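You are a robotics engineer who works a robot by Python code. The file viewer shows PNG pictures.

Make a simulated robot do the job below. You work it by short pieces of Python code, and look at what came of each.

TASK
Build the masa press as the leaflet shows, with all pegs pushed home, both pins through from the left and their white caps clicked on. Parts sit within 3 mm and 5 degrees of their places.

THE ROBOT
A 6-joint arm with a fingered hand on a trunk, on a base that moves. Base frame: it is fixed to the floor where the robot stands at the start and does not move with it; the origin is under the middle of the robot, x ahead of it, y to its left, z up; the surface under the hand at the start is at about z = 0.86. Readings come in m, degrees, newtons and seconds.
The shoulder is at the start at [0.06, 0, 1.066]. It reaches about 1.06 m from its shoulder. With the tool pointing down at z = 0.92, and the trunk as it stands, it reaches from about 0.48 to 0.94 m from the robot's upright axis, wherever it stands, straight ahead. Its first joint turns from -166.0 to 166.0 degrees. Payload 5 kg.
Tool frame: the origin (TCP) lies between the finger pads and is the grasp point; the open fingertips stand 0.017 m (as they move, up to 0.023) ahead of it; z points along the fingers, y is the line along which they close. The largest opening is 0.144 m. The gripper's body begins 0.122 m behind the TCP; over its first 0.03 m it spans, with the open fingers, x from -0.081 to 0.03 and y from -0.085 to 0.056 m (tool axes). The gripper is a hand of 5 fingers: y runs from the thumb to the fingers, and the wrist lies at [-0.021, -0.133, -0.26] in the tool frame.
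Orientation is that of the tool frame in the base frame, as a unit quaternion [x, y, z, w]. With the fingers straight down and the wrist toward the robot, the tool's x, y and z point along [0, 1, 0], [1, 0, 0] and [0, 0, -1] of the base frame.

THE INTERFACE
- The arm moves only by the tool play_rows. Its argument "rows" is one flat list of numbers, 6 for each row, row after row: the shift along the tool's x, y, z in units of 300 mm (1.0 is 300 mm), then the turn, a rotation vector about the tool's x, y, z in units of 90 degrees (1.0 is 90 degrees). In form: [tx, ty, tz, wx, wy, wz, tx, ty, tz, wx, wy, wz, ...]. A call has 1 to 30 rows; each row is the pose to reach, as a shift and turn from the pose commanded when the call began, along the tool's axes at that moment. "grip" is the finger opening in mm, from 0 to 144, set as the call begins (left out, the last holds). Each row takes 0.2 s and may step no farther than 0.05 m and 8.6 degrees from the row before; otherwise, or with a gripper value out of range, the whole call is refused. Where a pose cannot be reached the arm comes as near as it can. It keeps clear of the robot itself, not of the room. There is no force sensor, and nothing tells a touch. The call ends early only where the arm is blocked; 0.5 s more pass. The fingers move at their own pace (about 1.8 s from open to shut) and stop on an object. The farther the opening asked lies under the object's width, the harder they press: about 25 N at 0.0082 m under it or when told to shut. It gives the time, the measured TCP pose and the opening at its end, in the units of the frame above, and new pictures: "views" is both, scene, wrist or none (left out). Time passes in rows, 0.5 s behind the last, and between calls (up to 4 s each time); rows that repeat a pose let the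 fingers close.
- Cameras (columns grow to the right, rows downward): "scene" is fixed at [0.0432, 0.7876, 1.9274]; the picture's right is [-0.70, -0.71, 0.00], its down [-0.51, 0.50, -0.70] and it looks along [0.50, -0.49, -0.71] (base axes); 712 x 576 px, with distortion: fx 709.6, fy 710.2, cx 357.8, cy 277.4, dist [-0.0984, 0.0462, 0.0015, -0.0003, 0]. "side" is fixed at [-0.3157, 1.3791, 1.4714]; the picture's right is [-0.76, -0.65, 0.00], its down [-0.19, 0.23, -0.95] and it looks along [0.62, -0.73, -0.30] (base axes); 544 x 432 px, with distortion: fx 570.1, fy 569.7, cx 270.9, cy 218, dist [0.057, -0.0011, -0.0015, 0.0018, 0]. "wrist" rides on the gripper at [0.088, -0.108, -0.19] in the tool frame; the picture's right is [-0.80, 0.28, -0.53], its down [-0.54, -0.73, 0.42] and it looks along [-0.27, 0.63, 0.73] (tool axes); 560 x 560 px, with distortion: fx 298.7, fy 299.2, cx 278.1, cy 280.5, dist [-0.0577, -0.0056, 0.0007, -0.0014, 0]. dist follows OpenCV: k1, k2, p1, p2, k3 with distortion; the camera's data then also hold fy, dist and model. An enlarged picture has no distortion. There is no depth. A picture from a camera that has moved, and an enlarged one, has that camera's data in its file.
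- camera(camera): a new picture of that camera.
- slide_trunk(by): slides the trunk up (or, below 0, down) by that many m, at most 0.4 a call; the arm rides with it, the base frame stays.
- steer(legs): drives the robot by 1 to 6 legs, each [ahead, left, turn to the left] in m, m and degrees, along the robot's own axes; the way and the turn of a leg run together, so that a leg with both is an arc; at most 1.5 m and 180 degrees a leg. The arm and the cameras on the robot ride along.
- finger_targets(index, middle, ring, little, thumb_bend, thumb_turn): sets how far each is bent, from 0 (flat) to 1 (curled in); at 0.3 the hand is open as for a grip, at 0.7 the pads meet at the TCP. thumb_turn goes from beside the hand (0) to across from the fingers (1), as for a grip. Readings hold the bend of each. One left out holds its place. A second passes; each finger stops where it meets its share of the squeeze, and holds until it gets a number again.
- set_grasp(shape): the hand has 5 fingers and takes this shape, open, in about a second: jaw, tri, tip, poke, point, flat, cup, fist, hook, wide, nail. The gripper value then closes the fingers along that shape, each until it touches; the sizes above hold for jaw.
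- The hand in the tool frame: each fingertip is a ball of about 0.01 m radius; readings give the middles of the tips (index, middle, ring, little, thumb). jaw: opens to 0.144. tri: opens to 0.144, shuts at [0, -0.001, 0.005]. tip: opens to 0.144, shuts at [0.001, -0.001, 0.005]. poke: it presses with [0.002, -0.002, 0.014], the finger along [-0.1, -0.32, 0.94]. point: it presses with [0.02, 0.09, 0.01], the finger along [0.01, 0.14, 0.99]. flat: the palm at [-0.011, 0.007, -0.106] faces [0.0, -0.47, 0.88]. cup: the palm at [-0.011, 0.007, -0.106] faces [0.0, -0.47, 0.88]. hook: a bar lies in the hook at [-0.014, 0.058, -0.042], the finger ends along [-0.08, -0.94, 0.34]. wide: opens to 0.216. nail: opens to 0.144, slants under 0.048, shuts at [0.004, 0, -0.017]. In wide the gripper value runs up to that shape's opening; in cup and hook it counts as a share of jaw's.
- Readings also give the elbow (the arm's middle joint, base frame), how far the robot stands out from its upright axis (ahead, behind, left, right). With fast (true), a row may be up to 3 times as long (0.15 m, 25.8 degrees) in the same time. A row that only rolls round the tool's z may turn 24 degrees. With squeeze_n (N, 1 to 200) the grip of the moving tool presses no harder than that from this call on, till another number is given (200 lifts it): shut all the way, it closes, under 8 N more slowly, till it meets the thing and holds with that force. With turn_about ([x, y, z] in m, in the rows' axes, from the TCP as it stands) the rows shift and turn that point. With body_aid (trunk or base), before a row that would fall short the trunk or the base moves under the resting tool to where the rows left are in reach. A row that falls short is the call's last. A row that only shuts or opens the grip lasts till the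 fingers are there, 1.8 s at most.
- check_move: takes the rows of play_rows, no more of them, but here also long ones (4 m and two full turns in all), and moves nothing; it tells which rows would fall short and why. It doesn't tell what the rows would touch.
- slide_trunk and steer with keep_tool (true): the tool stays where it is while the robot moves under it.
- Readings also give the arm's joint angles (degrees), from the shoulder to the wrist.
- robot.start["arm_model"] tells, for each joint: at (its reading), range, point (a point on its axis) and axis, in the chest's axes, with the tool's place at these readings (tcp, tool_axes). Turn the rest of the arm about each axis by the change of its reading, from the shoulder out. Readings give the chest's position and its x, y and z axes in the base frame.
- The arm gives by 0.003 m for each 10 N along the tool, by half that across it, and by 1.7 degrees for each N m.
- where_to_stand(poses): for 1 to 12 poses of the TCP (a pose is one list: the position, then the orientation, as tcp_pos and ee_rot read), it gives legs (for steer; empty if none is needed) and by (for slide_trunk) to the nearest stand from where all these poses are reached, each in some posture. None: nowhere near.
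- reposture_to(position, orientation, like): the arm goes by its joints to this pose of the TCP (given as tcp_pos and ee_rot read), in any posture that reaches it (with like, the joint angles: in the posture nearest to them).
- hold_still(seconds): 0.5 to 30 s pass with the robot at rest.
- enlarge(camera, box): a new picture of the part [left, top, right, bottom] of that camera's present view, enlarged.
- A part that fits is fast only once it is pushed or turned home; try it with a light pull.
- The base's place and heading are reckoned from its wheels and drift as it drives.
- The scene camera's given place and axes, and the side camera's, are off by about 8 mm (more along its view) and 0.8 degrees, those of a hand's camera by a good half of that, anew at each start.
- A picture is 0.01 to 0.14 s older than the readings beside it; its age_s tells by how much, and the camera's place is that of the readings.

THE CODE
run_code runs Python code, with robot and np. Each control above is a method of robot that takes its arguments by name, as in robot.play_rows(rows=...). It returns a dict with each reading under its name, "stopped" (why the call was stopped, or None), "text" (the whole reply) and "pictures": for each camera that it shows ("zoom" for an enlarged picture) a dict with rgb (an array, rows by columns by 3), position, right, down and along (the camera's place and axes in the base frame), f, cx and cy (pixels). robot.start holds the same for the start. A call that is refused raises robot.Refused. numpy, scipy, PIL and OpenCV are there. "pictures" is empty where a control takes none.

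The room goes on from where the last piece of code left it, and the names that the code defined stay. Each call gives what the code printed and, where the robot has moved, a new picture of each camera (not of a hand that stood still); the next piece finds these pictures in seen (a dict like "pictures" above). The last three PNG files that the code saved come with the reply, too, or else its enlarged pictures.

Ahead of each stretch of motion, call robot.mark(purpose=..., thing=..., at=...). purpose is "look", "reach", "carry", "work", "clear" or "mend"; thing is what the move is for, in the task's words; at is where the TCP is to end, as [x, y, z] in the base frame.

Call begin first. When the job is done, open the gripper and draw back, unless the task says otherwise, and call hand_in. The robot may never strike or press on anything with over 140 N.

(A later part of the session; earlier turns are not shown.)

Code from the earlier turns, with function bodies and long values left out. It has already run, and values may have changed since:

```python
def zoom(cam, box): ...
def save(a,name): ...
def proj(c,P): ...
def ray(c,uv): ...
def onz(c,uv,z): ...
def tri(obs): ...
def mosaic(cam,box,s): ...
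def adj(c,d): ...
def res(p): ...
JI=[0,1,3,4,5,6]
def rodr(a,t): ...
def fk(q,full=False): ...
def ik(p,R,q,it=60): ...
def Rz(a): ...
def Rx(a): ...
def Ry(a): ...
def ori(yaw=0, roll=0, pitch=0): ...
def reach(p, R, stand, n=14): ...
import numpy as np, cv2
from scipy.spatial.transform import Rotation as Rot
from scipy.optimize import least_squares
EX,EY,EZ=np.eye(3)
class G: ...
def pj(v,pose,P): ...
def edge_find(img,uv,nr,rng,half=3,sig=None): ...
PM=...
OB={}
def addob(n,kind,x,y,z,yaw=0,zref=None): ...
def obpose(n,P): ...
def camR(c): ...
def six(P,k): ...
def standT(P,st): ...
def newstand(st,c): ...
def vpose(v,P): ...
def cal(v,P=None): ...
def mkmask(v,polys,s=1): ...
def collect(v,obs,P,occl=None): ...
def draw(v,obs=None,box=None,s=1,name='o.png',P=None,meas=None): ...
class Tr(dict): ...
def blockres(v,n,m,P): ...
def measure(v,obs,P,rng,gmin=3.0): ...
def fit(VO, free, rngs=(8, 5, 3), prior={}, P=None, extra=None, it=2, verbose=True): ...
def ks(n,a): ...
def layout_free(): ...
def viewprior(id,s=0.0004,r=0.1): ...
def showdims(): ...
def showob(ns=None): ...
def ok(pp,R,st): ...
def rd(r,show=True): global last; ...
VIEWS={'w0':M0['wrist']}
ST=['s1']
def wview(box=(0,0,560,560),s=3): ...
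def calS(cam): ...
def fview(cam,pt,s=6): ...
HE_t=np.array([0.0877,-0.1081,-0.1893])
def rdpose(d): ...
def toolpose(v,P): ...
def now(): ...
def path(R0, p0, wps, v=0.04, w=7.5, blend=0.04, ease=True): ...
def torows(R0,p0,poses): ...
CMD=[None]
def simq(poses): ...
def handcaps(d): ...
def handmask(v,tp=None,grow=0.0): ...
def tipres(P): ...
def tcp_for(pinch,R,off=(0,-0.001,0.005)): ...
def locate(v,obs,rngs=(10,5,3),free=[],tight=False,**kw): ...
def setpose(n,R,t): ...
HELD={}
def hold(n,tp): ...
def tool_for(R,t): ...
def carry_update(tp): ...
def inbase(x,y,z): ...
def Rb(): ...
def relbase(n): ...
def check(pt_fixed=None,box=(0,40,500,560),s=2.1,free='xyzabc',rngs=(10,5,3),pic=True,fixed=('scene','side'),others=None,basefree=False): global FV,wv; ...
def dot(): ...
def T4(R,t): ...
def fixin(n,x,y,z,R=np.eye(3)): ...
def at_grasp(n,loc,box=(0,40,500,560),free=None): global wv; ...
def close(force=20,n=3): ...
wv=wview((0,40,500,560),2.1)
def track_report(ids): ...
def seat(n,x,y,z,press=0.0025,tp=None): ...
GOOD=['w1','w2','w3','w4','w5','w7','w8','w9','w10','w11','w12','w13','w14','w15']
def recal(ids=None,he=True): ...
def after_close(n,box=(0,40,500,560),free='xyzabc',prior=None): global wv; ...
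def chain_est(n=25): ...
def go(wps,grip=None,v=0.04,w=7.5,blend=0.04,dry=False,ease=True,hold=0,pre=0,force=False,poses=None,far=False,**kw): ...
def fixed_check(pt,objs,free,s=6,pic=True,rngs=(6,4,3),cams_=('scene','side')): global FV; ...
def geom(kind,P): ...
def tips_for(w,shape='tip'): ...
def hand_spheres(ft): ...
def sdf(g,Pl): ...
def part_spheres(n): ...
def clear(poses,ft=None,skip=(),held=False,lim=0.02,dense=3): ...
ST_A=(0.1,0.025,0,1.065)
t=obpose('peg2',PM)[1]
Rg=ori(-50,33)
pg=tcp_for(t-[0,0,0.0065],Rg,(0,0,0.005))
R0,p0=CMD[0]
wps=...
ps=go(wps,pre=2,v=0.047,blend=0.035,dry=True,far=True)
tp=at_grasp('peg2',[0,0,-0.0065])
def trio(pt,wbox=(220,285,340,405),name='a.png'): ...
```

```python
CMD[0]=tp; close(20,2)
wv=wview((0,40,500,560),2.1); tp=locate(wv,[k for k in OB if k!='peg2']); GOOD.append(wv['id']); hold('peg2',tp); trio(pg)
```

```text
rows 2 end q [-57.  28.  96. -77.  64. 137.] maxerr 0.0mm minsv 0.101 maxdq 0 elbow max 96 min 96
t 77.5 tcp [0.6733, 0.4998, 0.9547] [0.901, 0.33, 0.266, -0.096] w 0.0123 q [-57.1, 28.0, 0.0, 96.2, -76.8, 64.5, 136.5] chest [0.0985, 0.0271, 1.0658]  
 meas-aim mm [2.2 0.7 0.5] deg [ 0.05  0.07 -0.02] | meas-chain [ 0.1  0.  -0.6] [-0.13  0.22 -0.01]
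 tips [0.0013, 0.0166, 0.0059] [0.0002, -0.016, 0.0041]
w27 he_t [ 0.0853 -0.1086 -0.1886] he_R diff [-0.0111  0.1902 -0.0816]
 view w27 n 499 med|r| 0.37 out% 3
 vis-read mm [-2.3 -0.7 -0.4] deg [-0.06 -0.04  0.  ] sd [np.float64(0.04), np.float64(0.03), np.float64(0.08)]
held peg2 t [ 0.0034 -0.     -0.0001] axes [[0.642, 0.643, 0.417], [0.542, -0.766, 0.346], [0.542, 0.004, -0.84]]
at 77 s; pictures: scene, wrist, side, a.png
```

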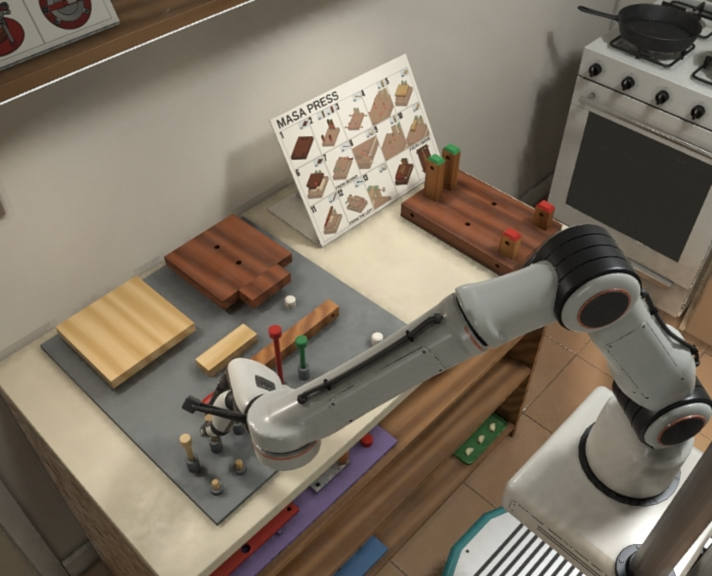

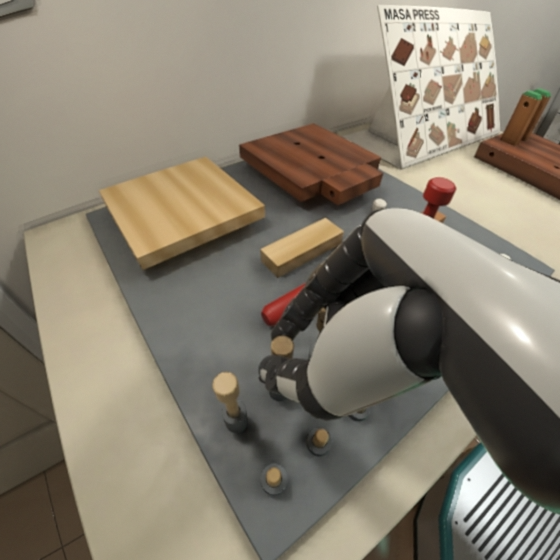

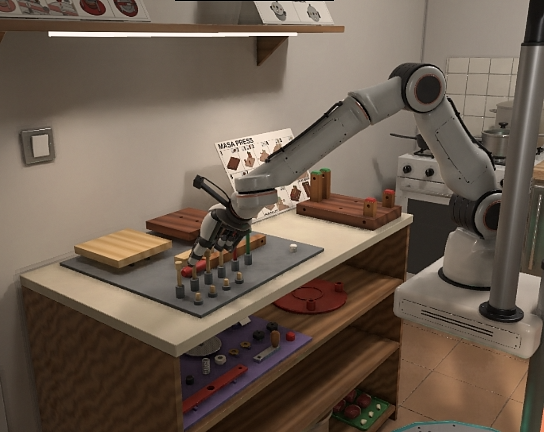

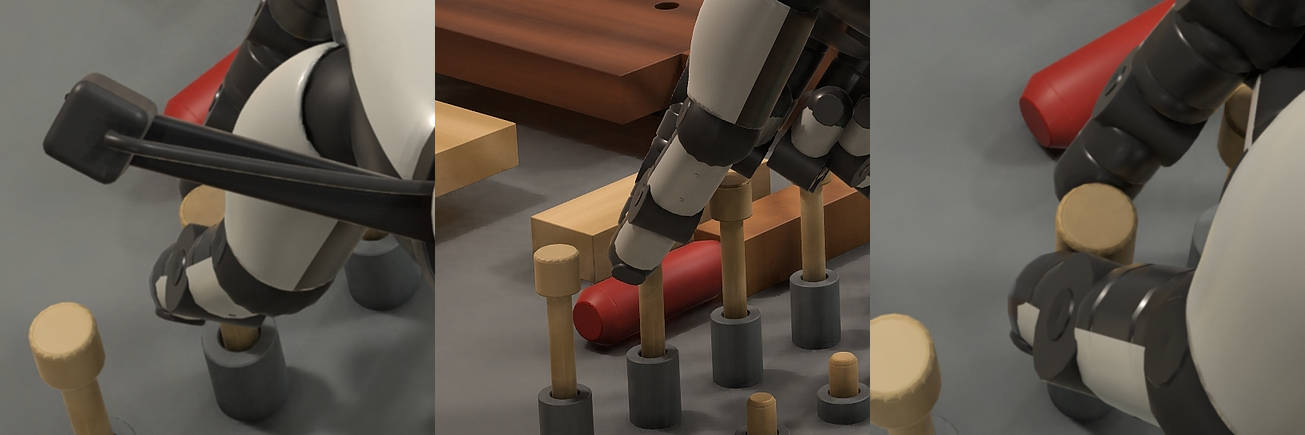

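```python
def vis_margin(pt,R,pw,ft=None):
    Sx,nm=hand_spheres(ft if ft is not None else last['fingertips']); X=Sx[:,:3]@R.T+pt; out=[]
    extra=[(np.array([-0.021,-0.133-0.6*s,-0.26-0.2*s])) for s in ()]
    for c in (calS('scene')['position'],calS('side')['position'],pt+R@(HE_t+six(PM,'he')[:3])):
        d=c-pw; L=np.linalg.norm(d); d=d/L; u=(X-pw)@d; m=np.linalg.norm(X-pw-u[:,None]*d,axis=1)-Sx[:,3]; m[(u<0)|(u>L-0.05)]=1
        out.append((round(float(m.min())*1000),nm[m.argmin()]))
    return out
for x in (PM['rx'],PM['gx']):
  for pit in (-10,0,10,20):
    Ri=Rb()@Ry(pit)@ori(0,-57); pi_=tcp_for(inbase(x,0.195,PM['sz']),Ri,(0,0,0.005))
    print(round(x,2),pit,[vis_margin(pi_,Ri,inbase(x,y,PM['sz'])) for y in (0.10,0.11,0.14)])
```

```text
-0.12 -10 [[(41, 'little'), (-35, 'wrist'), (0, 'thumb')], [(36, 'little'), (-34, 'wrist'), (-2, 'thumbtip')], [(21, 'little'), (-26, 'wrist'), (-9, 'thumbtip')]]
-0.12 0 [[(51, 'wrist'), (0, 'wrist'), (0, 'thumb')], [(45, 'palm'), (0, 'wrist'), (-2, 'thumbtip')], [(26, 'palm'), (2, 'thumb'), (-9, 'thumbtip')]]
-0.12 10 [[(38, 'wrist'), (26, 'thumb'), (0, 'thumb')], [(33, 'wrist'), (21, 'thumb'), (-2, 'thumbtip')], [(15, 'wrist'), (5, 'thumb'), (-9, 'thumbtip')]]
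-0.12 20 [[(43, 'wrist'), (28, 'thumbtip'), (0, 'thumb')], [(37, 'wrist'), (22, 'thumbtip'), (-2, 'thumbtip')], [(20, 'wrist'), (7, 'thumbtip'), (-9, 'thumbtip')]]
0.12 -10 [[(58, 'little'), (-5, 'wrist'), (0, 'thumb')], [(52, 'ring'), (-8, 'wrist'), (-2, 'thumbtip')], [(32, 'thumbtip'), (-13, 'wrist'), (-9, 'thumbtip')]]
0.12 0 [[(56, 'wrist'), (30, 'wrist'), (0, 'thumb')], [(50, 'wrist'), (28, 'wrist'), (-2, 'thumbtip')], [(30, 'thumbtip'), (13, 'thumb'), (-9, 'thumbtip')]]
0.12 10 [[(59, 'thumbtip'), (37, 'thumbtip'), (0, 'thumb')], [(51, 'thumbtip'), (31, 'thumbtip'), (-2, 'thumbtip')], [(29, 'thumbtip'), (13, 'thumbtip'), (-9, 'thumbtip')]]
0.12 20 [[(57, 'thumbtip'), (36, 'thumbtip'), (0, 'thumb')], [(50, 'thumbtip'), (30, 'thumbtip'), (-2, 'thumbtip')], [(27, 'thumbtip'), (12, 'thumbtip'), (-9, 'thumbtip')]]
at 77 s; pictures: none, as the robot has not moved
```

```python
PM['pgL']=0.091
def align(a,b):
    a=a/np.linalg.norm(a);b=b/np.linalg.norm(b);c=np.cross(a,b);s=np.linalg.norm(c); return np.eye(3) if s<1e-9 else rodr(c/s,np.arctan2(s,a@b))
def tool_axis(top,ax,Rref):
    R=align(Rref@HELD['R'][:,2],np.array(ax,float))@Rref; return np.array(top)-R@HELD['t'],R
R0,p0=tp; CMD[0]=tp
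Ri=Rb()@Ry(8)@ori(0,-57); pt,Rr=tool_axis(inbase(PM['rx'],0.1+0.013+0.091,PM['sz']+0.001),Rb()[:,1],Ri)
ps=[(p0+[0,0,z],R0) for z in (0.006,0.016,0.03,0.048)]
ps+=path(R0,ps[-1][0],[(p0+[-0.01,0,0.11],R0),((0.595,0.44,1.07),ori(-42,22)),((0.58,0.22,1.06),ori(-20,-12)),((0.595,0.0,0.98),Ry(5)@ori(-3,-48)),(pt+[0,0.008,0.03],Rr),(pt,Rr)],v=0.045,blend=0.035)[1:]
go(None,poses=ps,dry=True); print(clear(ps[4:],held=True,skip=['ps2'],lim=0.03))
robot.mark(purpose='carry',thing='peg',at=list(pt-Rb()[:,1]*0.088))
go(None,poses=ps)
tp=check(pt_fixed=inbase(PM['rx'],0.14,0.025),free='xyzab',box=(0,0,520,560)); GOOD.append(wv['id']); draw(wv,s=0.7,name='b.png')
```

```text
rows 22 end q [ -15.   12.  140. -112.   60.   55.] maxerr 0.0mm minsv 0.101 maxdq 10 elbow max 140 min 93
[(12.1, 'base', 'PART', 17), (12.3, 'table', 'indextip', 17)]
rows 22 end q [ -15.   12.  140. -112.   60.   55.] maxerr 0.0mm minsv 0.101 maxdq 10 elbow max 140 min 93
Traceback (most recent call last):
  File "code46", line 12, in <module>
    go(None,poses=ps)
    ~~^^^^^^^^^^^^^^^
  File "code34", line 20, in go
    r=rd(robot.play_rows(rows=rows,**a)); CH[0]=CH[0]@T4(rel[-1][1],rel[-1][0]); p0,R0=part[-1]; CMD[0]=(R0,p0)
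         ~~~~~~~~~~~~~~~^^^^^^^^^^^^^^^
Refused: row 5 steps farther than a row can; nothing moved
at 77 s; pictures: scene, wrist, side
```

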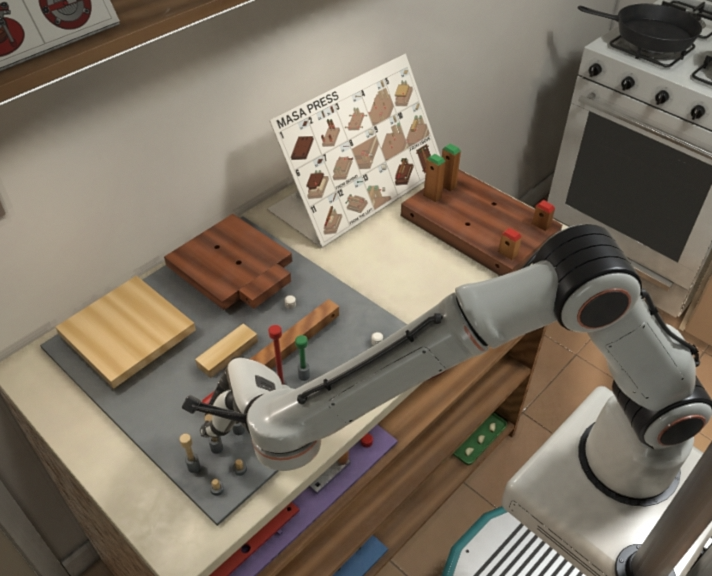

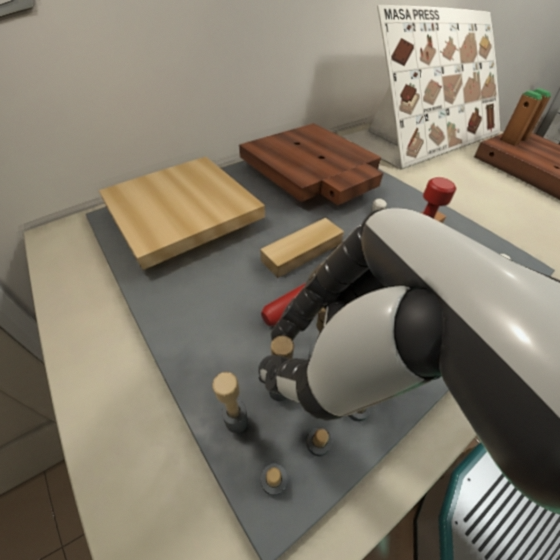

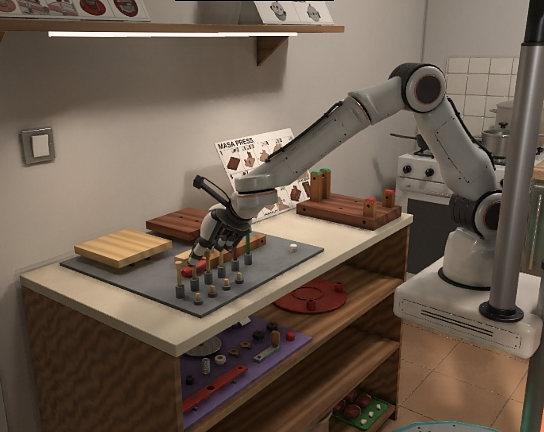

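```python
ps=[(p0+[0,0,z],R0) for z in (0.006,0.016,0.03)]
ps+=path(R0,ps[-1][0],[(p0+[0,0,0.06],R0),(p0+[-0.01,0,0.11],R0),((0.595,0.44,1.07),ori(-42,22)),((0.58,0.22,1.06),ori(-20,-12)),((0.595,0.0,0.98),Ry(5)@ori(-3,-48)),(pt+[0,0.008,0.03],Rr),(pt,Rr)],v=0.045,blend=0.03)
print(clear(ps[3:],held=True,skip=['ps2'],lim=0.03))
go(None,poses=ps)
tp=check(pt_fixed=inbase(PM['rx'],0.14,0.025),free='xyzab',box=(0,0,520,560)); GOOD.append(wv['id']); draw(wv,s=0.7,name='b.png')
```

```text
[(12.1, 'base', 'PART', 19), (12.3, 'table', 'indextip', 19)]
rows 23 end q [ -15.   12.  140. -112.   60.   55.] maxerr 0.0mm minsv 0.101 maxdq 10 elbow max 140 min 92
t 82.6 tcp [0.608, -0.0879, 0.8844] [0.587, 0.653, -0.375, 0.298] w 0.0121 q [-14.8, 12.1, 0.0, 139.2, -111.7, 59.3, 54.8] chest [0.0995, 0.0256, 1.0659]  
 meas-aim mm [4.7 1.1 1.2] deg [ 0.25  0.04 -0.18] | meas-chain [2.5 0.4 0.1] [-0.01  0.03 -0.12]
w28 he_t [ 0.0877 -0.1087 -0.1876] he_R diff [-0.1089  0.3735 -0.0473]
 view w28 n 157 med|r| 0.48 out% 5
 vis-read mm [ 0.1  3.8 -2.6] deg [0.23 0.02 0.1 ] sd [np.float64(0.06), np.float64(0.04), np.float64(0.06)]
 view w28 n 4 med|r| 0.67 out% 0
 view scene31 n 10 med|r| 0.63 out% 0
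 view side31 n 5 med|r| 0.26 out% 0
 part moved in hand mm [ 4.8  0.1 -1.3] deg [ 2.77  4.93 -0.12]
held peg2 t [0.0039 0.005  0.0003] axes [[0.708, 0.576, 0.409], [0.5, -0.817, 0.286], [0.499, 0.002, -0.867]]
 in base frame mm [-110.4  208.9   24.1] z-axis [0.0063 0.9983 0.0585] x-axis [ 0.4561  0.0492 -0.8885]
at 83 s; pictures: scene, wrist, side, a.png, b.png
```

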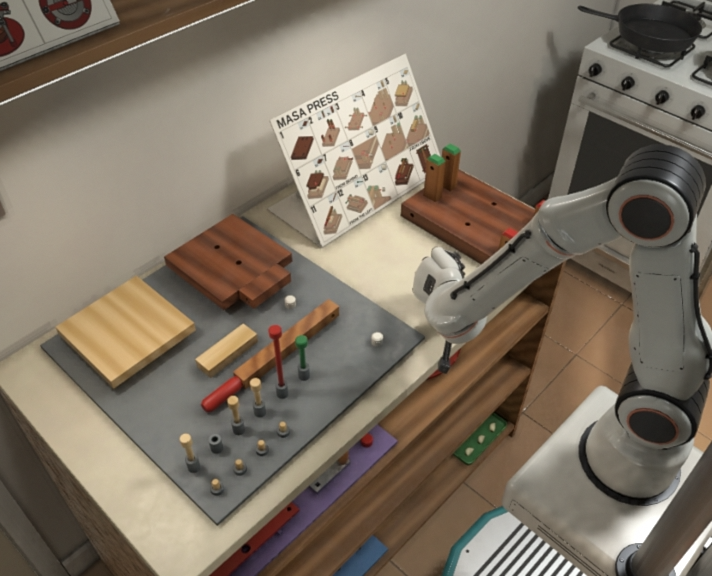

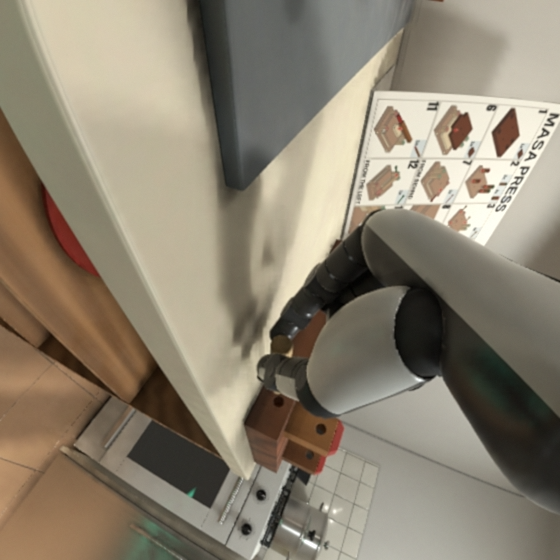

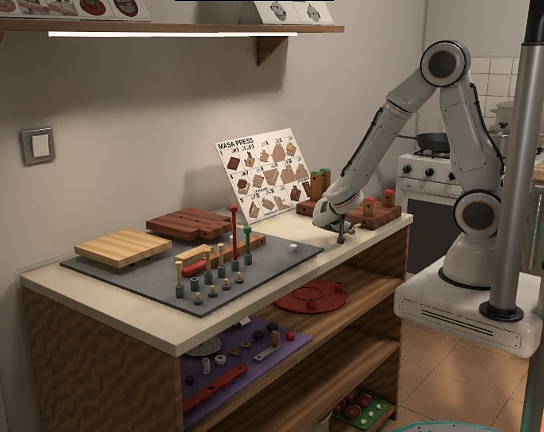

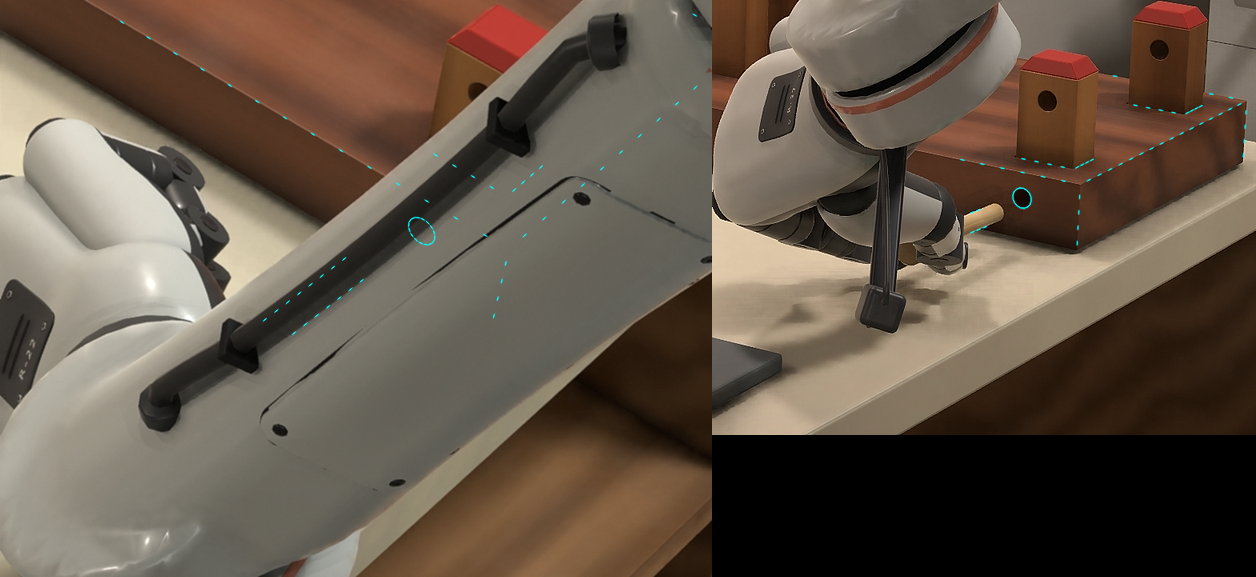

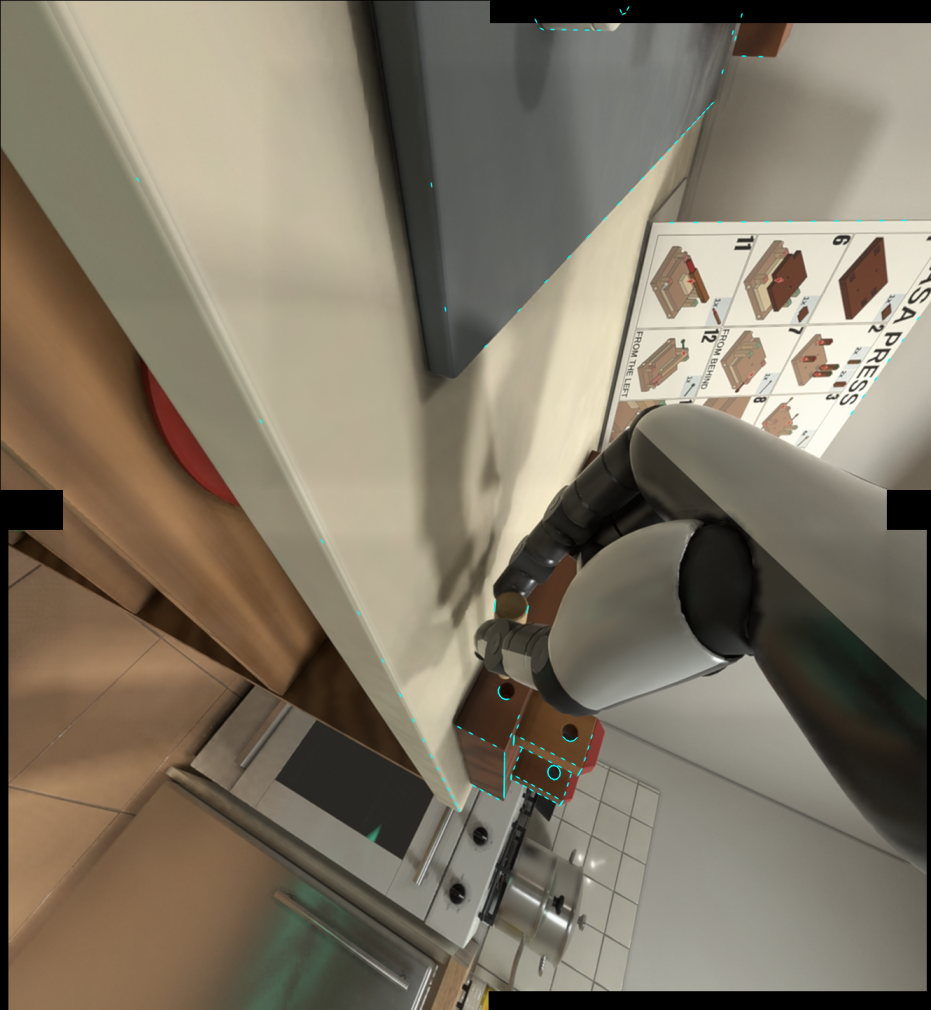

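```python
recal()
def armmask(v,d=None):
    d=d or last; q=np.radians(np.array(d['joint angles'])[JI]); pp,RR,P,A=fk(q,True); C=np.array(d['chest axes']).T; c=np.array(d['chest position']); Rs,ts=standT(PM,ST[0])
    W=lambda x:(np.array(x)@C.T+c)@Rs.T+ts
    pose=vpose(v,PM)
    for a,b,r in [(P[1],P[2],0.075),(P[2],P[3],0.075),(P[3],P[4],0.062),(P[4],P[5],0.06)]:
        uv,z=pj(v,pose,W(a+(b-a)*np.linspace(0,1,30)[:,None]))
        for u,zz in zip(uv,z): cv2.circle(v['mask'],(int(u[0]),int(u[1])),int(v['f']*r/zz),1,-1)
zw=zoom('wrist',[235,325,328,418]); zw.update(cam='wrist',id=wv['id'],st=wv['st'],rd=wv['rd'])
zs=FV[1]
save(cv2.resize(zw['rgb'],None,fx=1.6,fy=1.6,interpolation=cv2.INTER_CUBIC),'a.png'); save(cv2.resize(zs['rgb'][160:290,170:350],None,fx=5,fy=5,interpolation=cv2.INTER_CUBIC),'b.png')
```

```text
he [ 5.  -3.  -4.4] [-0.41  0.65 -0.42] rms mm [0.76 0.78 0.44] deg [0.08 0.08 0.06]
s1 [ 0.2  0.9 -3. ] [-0.03  0.   -0.15]
at 83 s; pictures: a.png, b.png
```

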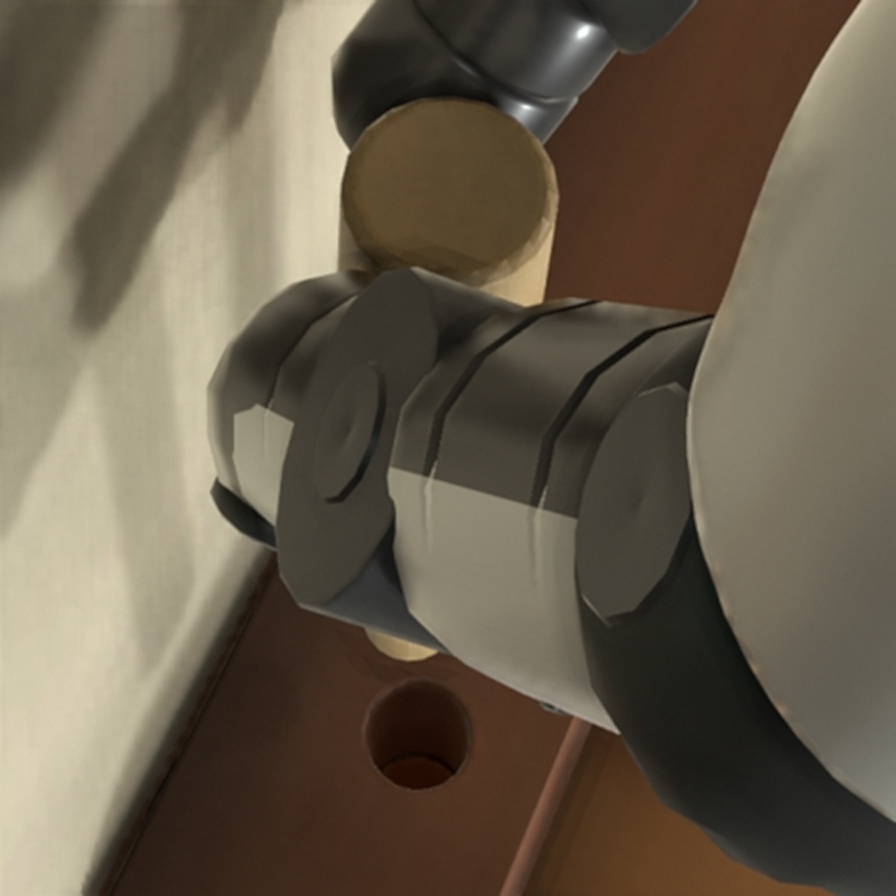

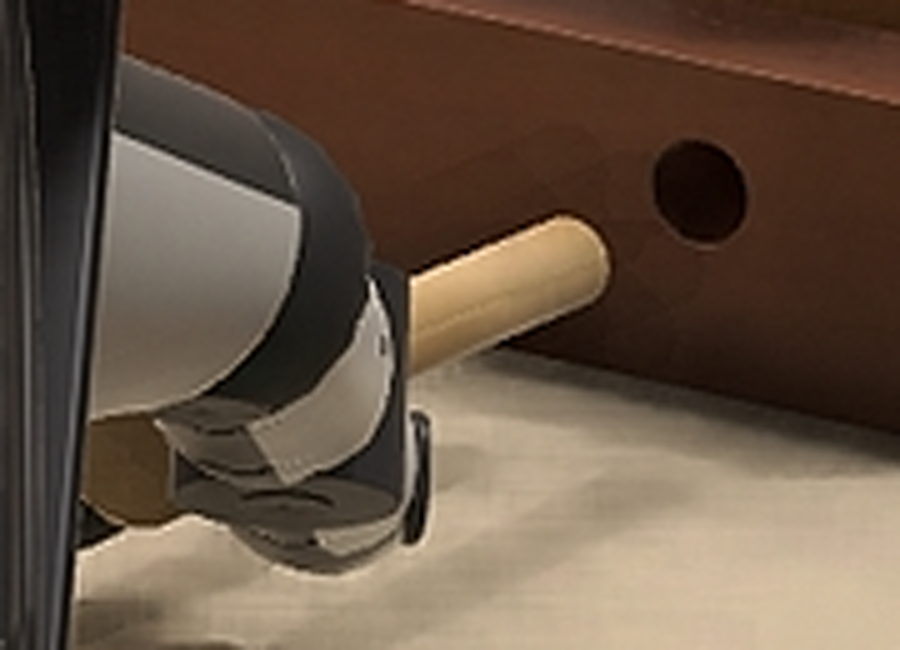

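```python
_geom4=geom
def geom(kind,P):
    if kind in('peg','rpin','gpin'):
        g=G(); L=P[{'peg':'pgL','rpin':'rpL','gpin':'gpL'}[kind]]; k='pg' if kind=='peg' else 'pn'; R,h,r,c=P[k+'Hr'],P[k+'Hh'],P[k+'r'],P[k+'c']; tc=P['tipc']
        g.rod([0,0,-h],[0,0,-c],R,4); g.rod([0,0,-L+tc],[0,0,-h],r,20 if kind!='rpin' else 36)
        g.hole([0,0,-c],EZ,R,28,'sil'); g.hole([0,0,-h],-EZ,R,28,'rim'); g.hole([0,0,-L+tc],-EZ,r,24,'sil'); return g
    return _geom4(kind,P)
PM['tipc']=0.0012
def is_tan(c): r=np.maximum(c[:,0],1); return (c[:,1]/r>0.68)&(c[:,1]/r<0.89)&(c[:,2]/r>0.3)&(c[:,2]/r<0.68)&(r>50)
def is_red(c): r=np.maximum(c[:,0],1); return (c[:,1]/r<0.42)&(r>45)
def is_green(c): return (c[:,1]>1.2*c[:,0])&(c[:,1]>30)
def is_white(c): r=np.maximum(c[:,0],1); return (r>110)&(c[:,2]/r>0.78)
COL={'peg':is_tan,'dowel':is_tan,'rpin':is_red,'gpin':is_green}
def measure(v,obs,P,rng,gmin=3.0):
    out={}; colobs=[n for n in obs if v.get('col') and OB[n]['kind'] in COL]
    C=collect(v,[n for n in obs if n not in colobs],P)
    if colobs: C.update(collect({k:x for k,x in v.items() if k!='mask'},colobs,P))
    for n,(idx,uv,nr) in C.items():
        off,g=edge_find(v['rgb'],uv,nr,rng,half=2 if OB[n]['kind'] not in('table','mat','plate') else 4); ok=g>gmin; q=uv+off[:,None]*nr
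        if n in colobs:
            f=lambda x:COL[OB[n]['kind']](cv2.remap(v['rgb'],x[:,:1].astype(np.float32).copy(),x[:,1:].astype(np.float32).copy(),cv2.INTER_LINEAR)[:,0].astype(float))
            ok&=f(q+2.5*nr)^f(q-2.5*nr)
        if ok.any(): out[n]=(idx[ok],q[ok],nr[ok],np.minimum(1,np.sqrt(g[ok]/10))/v.get('sig',0.7))
    return out
def drawm(v,objs,box=None,s=1,rng=3):
    im=draw({k:x for k,x in v.items() if k!='mask'},objs,box,s,name=None); l,t=(box[0],box[1]) if box else (0,0)
    for n,m in measure(v,objs,PM,rng*v.get('rs',1)).items():
        for q in m[1]: cv2.circle(im,tuple(np.int32(((q-[l,t]+0.5)*s-0.5)*16)),24,(255,0,255),-1,cv2.LINE_AA,4)
    return im
def hcat(ims,name='a.png'):
    H=max(i.shape[0] for i in ims); save(np.hstack([np.pad(i,((0,H-i.shape[0]),(0,0),(0,0))) for i in ims]),name)
handmask(zw,grow=-0.003); zw['col']=zs['col']=True; zw['rs']=2; zw['sig']=1.0
tp=toolpose(wv,PM)
# start from the two picked ends
head,_=tri([(cal(zw),np.array((449,190))/1.6),(cal(zs),np.array((132,460))/5+(170,160))]); tip,e=tri([(cal(zw),np.array((406,620))/1.6),(cal(zs),np.array((570,258))/5+(170,160))]); print(np.linalg.norm(head-tip),e)
ax=(head-tip)/np.linalg.norm(head-tip); setpose('peg2',align(EZ,ax),head)
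NEAR=['base','r1','r2','g1','g2']
fit([(wv,NEAR+['leaf','mat']),(zw,NEAR+['peg2']),(zs,['peg2'])],ks('peg2','xyzac')+ks(wv['id'],'xyzabc')+['pgL'],rngs=(5,4,3,2))
def rodinfo(n,L=None):
    R3,t3=relbase(n); L=L or PM[{'peg':'pgL','rpin':'rpL','gpin':'gpL','dowel':'dwL','cap':'cpH'}[OB[n]['kind']]]; print(' ',n,'top mm',(t3*1000).round(1),'tip',((t3-R3[:,2]*L)*1000).round(1),'axis',R3[:,2]); return t3,t3-R3[:,2]*L
rodinfo('peg2'); print(PM['pgL'],six(PM,wv['id'])); tp=toolpose(wv,PM); hold('peg2',tp)
hcat([drawm(zw,NEAR+['peg2']),drawm(zs,NEAR+['peg2'],(170,150,350,290),4)])
```

```text
0.09797525404744614 [np.float64(6.316251794779318e-05), np.float64(6.31625179477391e-05)]
 view w28 n 127 med|r| 0.43 out% 3
 view side31 n 34 med|r| 0.13 out% 3
  peg2 top mm [-114.9  210.7   25.4] tip [-111.8  112.7   19.4] axis [-0.0323  0.9976  0.0617]
0.09825564281416259 [-0.0001 -0.0003 -0.0009  0.0025 -0.0004  0.0023]
held peg2 t [ 0.0046 -0.0002 -0.0063] axes [[-0.154, 0.98, -0.129], [0.853, 0.198, 0.483], [0.499, -0.036, -0.866]]
at 83 s; pictures: a.png
```

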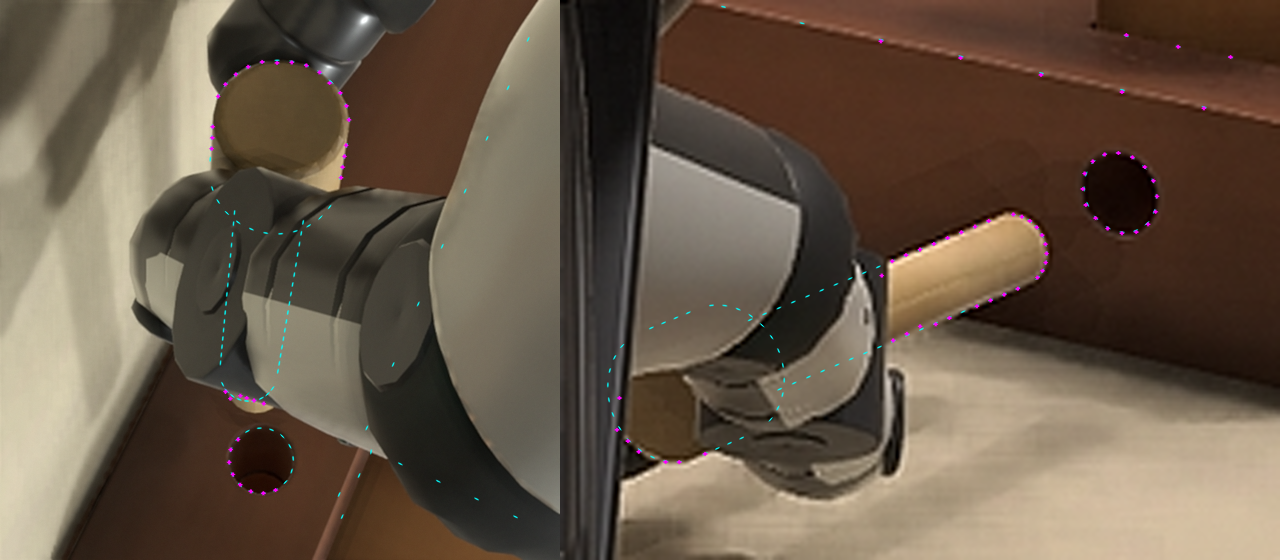

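```python
PM['pgL']=0.092
R,t=obpose('peg2',PM); tipw=t-R[:,2]*0.0983; dS_=cal(zs)['position']-tipw; dS_/=np.linalg.norm(dS_); tipw=tipw+dS_*0.0065
ax=(t-tipw)/np.linalg.norm(t-tipw); setpose('peg2',align(EZ,ax),t)
fit([(wv,NEAR+['leaf','mat']),(zw,NEAR+['peg2']),(zs,['peg2'])],ks('peg2','xyzac')+ks(wv['id'],'xyzabc')+['pgL'],rngs=(3,2,2))
rodinfo('peg2'); print(PM['pgL'],six(PM,wv['id'])); tp=toolpose(wv,PM); hold('peg2',tp)
hcat([drawm(zw,NEAR+['peg2'],(170,330,350,510),3),drawm(zs,NEAR+['peg2'],(170,150,350,290),4)])
```

```text
view w28 n 127 med|r| 0.38 out% 1
 view side31 n 36 med|r| 0.23 out% 0
  peg2 top mm [-114.3  209.9   25.1] tip [-115.9  119.9   22.3] axis [0.0168 0.9994 0.0316]
0.09008888775405705 [-0.0001 -0.0003 -0.0009  0.0025 -0.0004  0.0025]
held peg2 t [ 0.0044  0.0005 -0.0056] axes [[-0.151, 0.986, -0.072], [0.841, 0.167, 0.514], [0.519, 0.017, -0.854]]
at 83 s; pictures: a.png
```

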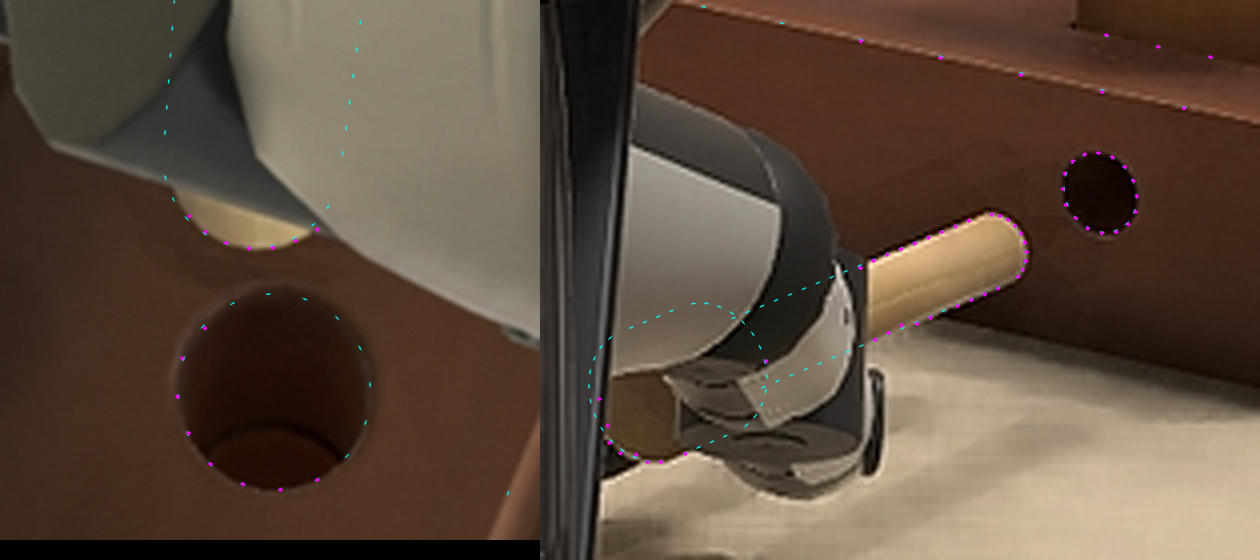

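```python
def rod_goal(x,ytip,z,side=1,Rref=None,L=None):
    n=HELD['n']; L=L or PM[{'peg':'pgL','rpin':'rpL','gpin':'gpL','cap':'cpH'}[OB[n]['kind']]]
    return tool_axis(inbase(x,ytip+side*L,z),side*Rb()[:,1],Rref if Rref is not None else CMD[0][0])
def rodfree(n):
    R,t=obpose(n,PM); setpose(n,R,t); k=np.abs(R[:,2]).argmax(); return ks(n,'xyz'+'abc'.replace('abc'[k],''))
def rodcheck(pt,wbox=(235,325,328,418),near=None,refit=True,pic=True,cams_=('scene','side'),box=(0,0,520,560),rngs=(4,3,2),sg=0.001,far=('leaf','mat','lid','plate','block','lever'),extra_free=[],half=70):
    global wv,zw,FV
    n=HELD['n']; near=near or NEAR; wv=wview(box,2.1); carry_update(toolpose(wv,PM)); obs=list(dict.fromkeys(near+[f for f in far if f!=n]))
    tp=locate(wv,obs); GOOD.append(wv['id']); carry_update(tp); R0,t0=obpose(n,PM)
    zw=zoom('wrist',wbox); zw.update(cam='wrist',id=wv['id'],st=wv['st'],rd=wv['rd'],col=True,rs=2,sig=1.0); handmask(zw,grow=-0.003)
    FV=[fview(c,pt) for c in cams_]
    for v in FV: v.update(rd=last,col=True); handmask(v,tp,grow=-0.002); armmask(v)
    if refit:
        F=rodfree(n); pr={k:(PM[k],sg if k[-1] in 'xyz' else sg*20) for k in F}
        fit([(wv,obs),(zw,near+[n])]+[(v,[n]) for v in FV],F+ks(wv['id'],'xyzabc')+extra_free,rngs=rngs,prior=pr); tp=toolpose(wv,PM)
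        R2,t2=obpose(n,PM); print(' part moved in hand mm',((t2-t0)*1000).round(1),'axis',(R2[:,2]-R0[:,2]).round(3)); hold(n,tp)
    rodinfo(n)
    if pic:
        ims=[cv2.resize(drawm(zw,near+[n]),(420,420),interpolation=cv2.INTER_AREA)]
        for v in FV:
            u=pj(v,vpose(v,PM),np.array([pt]))[0][0].astype(int); l,t=max(u[0]-half,0),max(u[1]-half,0); ims.append(drawm(v,near+[n],(l,t,l+2*half,t+2*half),210/half))
        hcat(ims)
    return tp
CMD[0]=tp
pt,Rr=rod_goal(PM['rx'],0.105,PM['sz'])
go([(pt,Rr)],v=0.008)
tp=rodcheck(inbase(PM['rx'],0.11,0.025),cams_=('side',))
```

```text
rows 4 end q [ -13.   12.  141. -116.   60.   56.] maxerr 0.0mm minsv 0.100 maxdq 1 elbow max 141 min 139
t 84.0 tcp [0.6001, -0.1042, 0.8854] [0.577, 0.652, -0.382, 0.311] w 0.0122 q [-13.3, 11.7, 0.0, 141.5, -116.2, 60.3, 56.4] chest [0.0995, 0.0256, 1.0659]  
 meas-aim mm [-2.6 -1.   1. ] deg [-0.11 -0.04 -0.11] | meas-chain [-0.2 -0.9  0.1] [ 0.02 -0.03 -0.07]
w29 he_t [ 0.0885 -0.1071 -0.1897] he_R diff [-0.0212  0.0275 -0.0694]
 view w29 n 106 med|r| 0.42 out% 0
 vis-read mm [ 0.3  0.4 -1.9] deg [-0.03 -0.03  0.2 ] sd [np.float64(0.08), np.float64(0.11), np.float64(0.06)]
 view w29 n 120 med|r| 0.36 out% 0
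 view side32 n 35 med|r| 0.11 out% 0
 part moved in hand mm [ 0.1  0.3 -0.2] axis [ 0.013  0.    -0.002]
held peg2 t [ 0.0046  0.0006 -0.0058] axes [[-0.158, 0.986, -0.062], [0.84, 0.167, 0.517], [0.52, 0.03, -0.854]]
  peg2 top mm [-122.3  194.8   24.6] tip [-123.3  104.7   25.1] axis [ 0.011   0.9999 -0.0049]
at 84 s; pictures: scene, wrist, side, a.png
```

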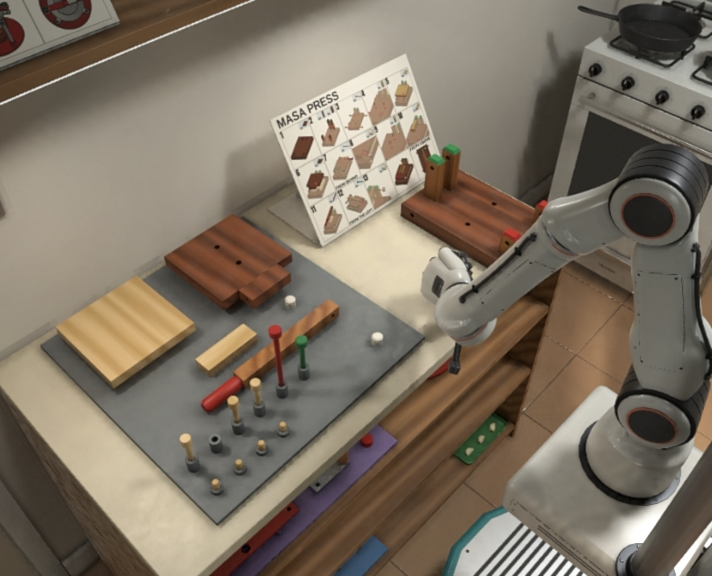

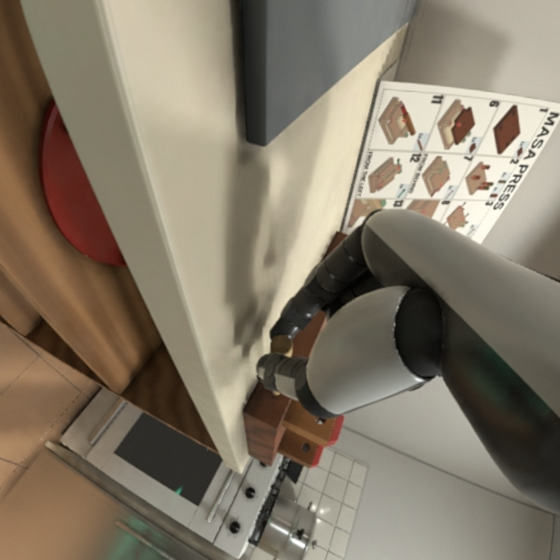

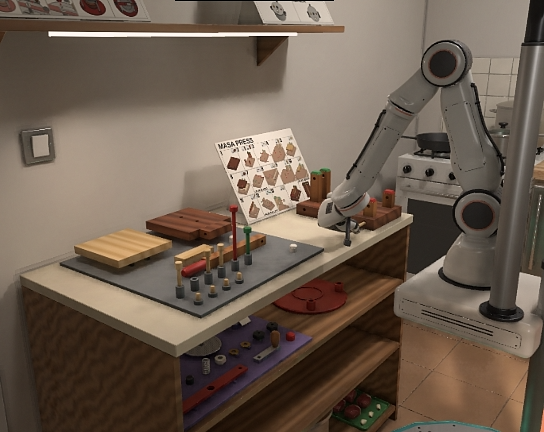

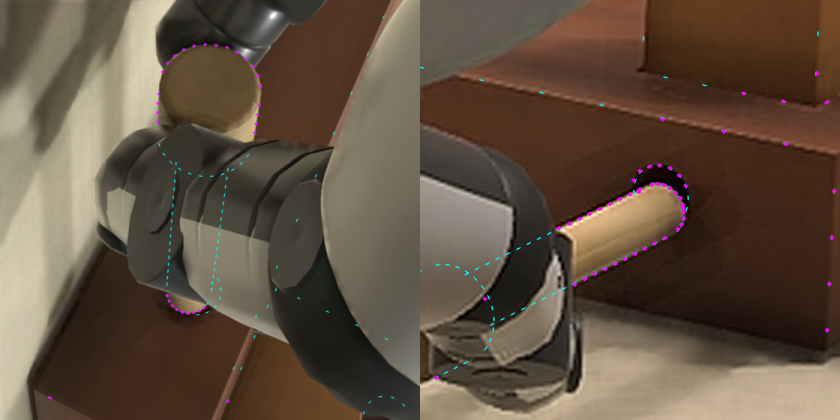

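```python
recal()
ids=[i for i in VIEWS if 'chain' in VIEWS[i]['rd'] and i in GOOD+['w16']]
A=[T4(*toolpose(VIEWS[i],PM)) for i in ids]; C=[VIEWS[i]['rd']['chain'] for i in ids]
def rs(x):
    C0=T4(Rot.from_rotvec(x[3:]).as_matrix(),x[:3])@A[0]@np.linalg.inv(C[0])
    return np.array([np.r_[(a[:3,3]-(C0@c)[:3,3])*1000,np.degrees(Rot.from_matrix(a[:3,:3]@(C0@c)[:3,:3].T).as_rotvec())*4] for a,c in zip(A,C)])
r=rs(least_squares(lambda x:rs(x).ravel(),np.zeros(6)).x)
for k,(i,x) in enumerate(zip(ids,r)):
    d=VIEWS[i]['rd']; q=np.radians(np.array(d['joint angles'])[JI]); pp,RR,P,Ax=fk(q,True); J=np.vstack([np.cross(Ax,pp-P).T,Ax.T])
    dq=np.degrees(np.linalg.solve(J,np.r_[x[:3]/1000,np.radians(x[3:]/4)])); mv=np.array(d['joint angles'])[JI]-np.array(VIEWS[ids[k-1]]['rd']['joint angles'])[JI]
    print(i,x[:3].round(1),(x[3:]/4).round(2),'dq',dq.round(2),'moved',mv.round(1),'chest',d['chest position'])
```

```text
he [ 5.3 -3.  -4.7] [-0.42  0.65 -0.42] rms mm [0.75 0.79 0.52] deg [0.07 0.08 0.07]
s1 [ 0.3  0.6 -3.4] [-0.03  0.01 -0.15]
w8 [ 0.3 -0.8 -0.4] [ 0.2   0.07 -0.03] dq [ 0.1   0.24 -0.33  0.01  0.32 -0.07] moved [  42.4   22.   -70.   128.3   -8.2 -112.6] chest [0.1006, 0.0262, 1.0664]
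w9 [-0.   0.2  1.7] [ 0.13 -0.16 -0.04] dq [ 0.05 -0.15  0.06  0.23  0.05 -0.1 ] moved [-0.1  0.3  2.3  2.1 -3.1 -0.8] chest [0.1003, 0.0264, 1.0665]
w10 [0.  3.8 1.2] [-0.02  0.27 -0.01] dq [-0.17  0.66 -1.33  0.12  1.02 -0.56] moved [-74.2   4.9  -8.2 -47.5   0.7  77.9] chest [0.1003, 0.0264, 1.0649]
w11 [0.6 1.5 0.8] [ 0.08  0.18 -0.02] dq [ 0.01  0.32 -0.66  0.26  0.44 -0.4 ] moved [ 0.3 -1.4  2.2  0.1 -1.4  0.7] chest [0.1003, 0.0265, 1.0648]
w12 [ 1.2  0.4 -0.5] [-0.03 -0.16 -0.  ] dq [-0.06  0.03  0.07  0.21 -0.3   0.01] moved [ 78.4   1.5  -7.6  43.5  12.7 -84.7] chest [0.1003, 0.0256, 1.065]
w13 [-0.5 -0.  -0.8] [ 0.17 -0.25  0.23] dq [ 0.17 -0.08  0.33  0.72 -0.15 -0.7 ] moved [ 0.   0.   2.8  1.9 -3.3  1.1] chest [0.1004, 0.0256, 1.0649]
w14 [-0.3 -0.1  1.7] [ 0.14 -0.14  0.21] dq [ 0.12 -0.05 -0.1   0.26  0.32 -0.47] moved [-0.2  1.   1.1  1.3 -2.3 -0.4] chest [0.1001, 0.0256, 1.065]
w15 [-1.1  0.4  0.8] [-0.16  0.01 -0.11] dq [-0.15  0.03 -0.16 -0.23  0.45 -0.06] moved [-79.3   3.8  -3.3 -68.2  13.1 114.1] chest [0.1005, 0.0266, 1.0657]
w16 [0.6 0.7 0.1] [-0.27  0.02 -0.2 ] dq [-0.09  0.43 -0.74 -0.27  0.74 -0.3 ] moved [-0.1  0.2  3.7 -0.2 -4.3  4.2] chest [0.1005, 0.0267, 1.0657]
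w17 [-0.7 -1.1 -1.5] [-0.05  0.19 -0.36] dq [-0.    0.09  0.06 -0.19 -0.35  0.53] moved [  87.4  -42.1   56.5   88.3  -22.6 -140.3] chest [0.0999, 0.025, 1.0655]
w18 [-0.9 -1.2 -0.2] [-0.22  0.11 -0.15] dq [ 0.02 -0.08  0.07 -0.24 -0.24  0.29] moved [-0.1  0.3  1.1  1.6 -1.  -2.7] chest [0.0999, 0.025, 1.0656]
w19 [-1.  -0.4  1.8] [-0.37 -0.01 -0.16] dq [-0.06 -0.45  0.23 -0.32 -0.32  0.48] moved [-0.1  1.8  1.4  4.4 -2.8 -3.6] chest [0.0995, 0.0251, 1.0657]
w20 [1.  0.3 0.5] [-0.01  0.14 -0.07] dq [-0.05  0.18 -0.38 -0.42  0.24  0.42] moved [-39.4  17.4 -27.8 -14.9   4.3  21.8] chest [0.1001, 0.0245, 1.0661]
w21 [ 0.4 -0.7 -0.5] [-0.19  0.02  0.01] dq [-0.02  0.09 -0.1  -0.3  -0.06  0.2 ] moved [ 0.1  1.5  2.4  4.2 -4.  -3.1] chest [0.1002, 0.0245, 1.066]
w22 [ 1.  -1.8 -2. ] [ 0.2   0.09 -0.18] dq [ 0.04  0.5  -0.4  -0.04  0.02  0.21] moved [ 50.6  -6.9   4.8   1.1  15.2 -23.6] chest [0.0988, 0.0252, 1.0641]
w23 [-0.3 -1.6 -0.9] [ 0.2  -0.16  0.06] dq [ 0.28  0.31 -0.21  0.27  0.33 -0.54] moved [ 0.1  0.1  2.2  2.8 -2.2 -2.3] chest [0.0989, 0.0253, 1.0641]
w24 [-1.  -1.7  1.7] [ 0.04 -0.12 -0.02] dq [ 0.26 -0.03 -0.18 -0.09  0.37 -0.18] moved [-0.1  1.6  1.   2.8 -2.3 -2.1] chest [0.0987, 0.0254, 1.0642]
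w25 [-0.4  0.8 -1. ] [ 0.11  0.24 -0.08] dq [ 0.    0.13 -0.18  0.33 -0.01 -0.12] moved [-109.6    7.4  -11.1 -110.3   17.9  231.8] chest [0.0984, 0.027, 1.0658]
w26 [-0.4  0.7 -0.7] [-0.2   0.19 -0.02] dq [-0.06  0.2  -0.31  0.21  0.27 -0.45] moved [ 0.1  2.9  1.2 -2.  -2.3  4.8] chest [0.0985, 0.0271, 1.0658]
w27 [-0.4  0.7 -0.6] [-0.2   0.22 -0.05] dq [-0.05  0.2  -0.34  0.26  0.31 -0.53] moved [ 0.   0.   0.   0.1  0.1 -0.1] chest [0.0985, 0.0271, 1.0658]
w28 [ 2.1  0.2 -0.1] [ 0.11  0.05 -0.04] dq [ 0.11  0.2  -0.39  0.21 -0.19 -0.19] moved [ 42.3 -15.9  43.  -34.9  -5.2 -81.7] chest [0.0995, 0.0256, 1.0659]
w29 [-0.1 -0.4 -1. ] [-0.03 -0.03  0.05] dq [ 0.06  0.16  0.08 -0.33  0.03  0.31] moved [ 1.5 -0.4  2.3 -4.5  1.   1.6] chest [0.0995, 0.0256, 1.0659]
at 84 s; pictures: none, as the robot has not moved
```

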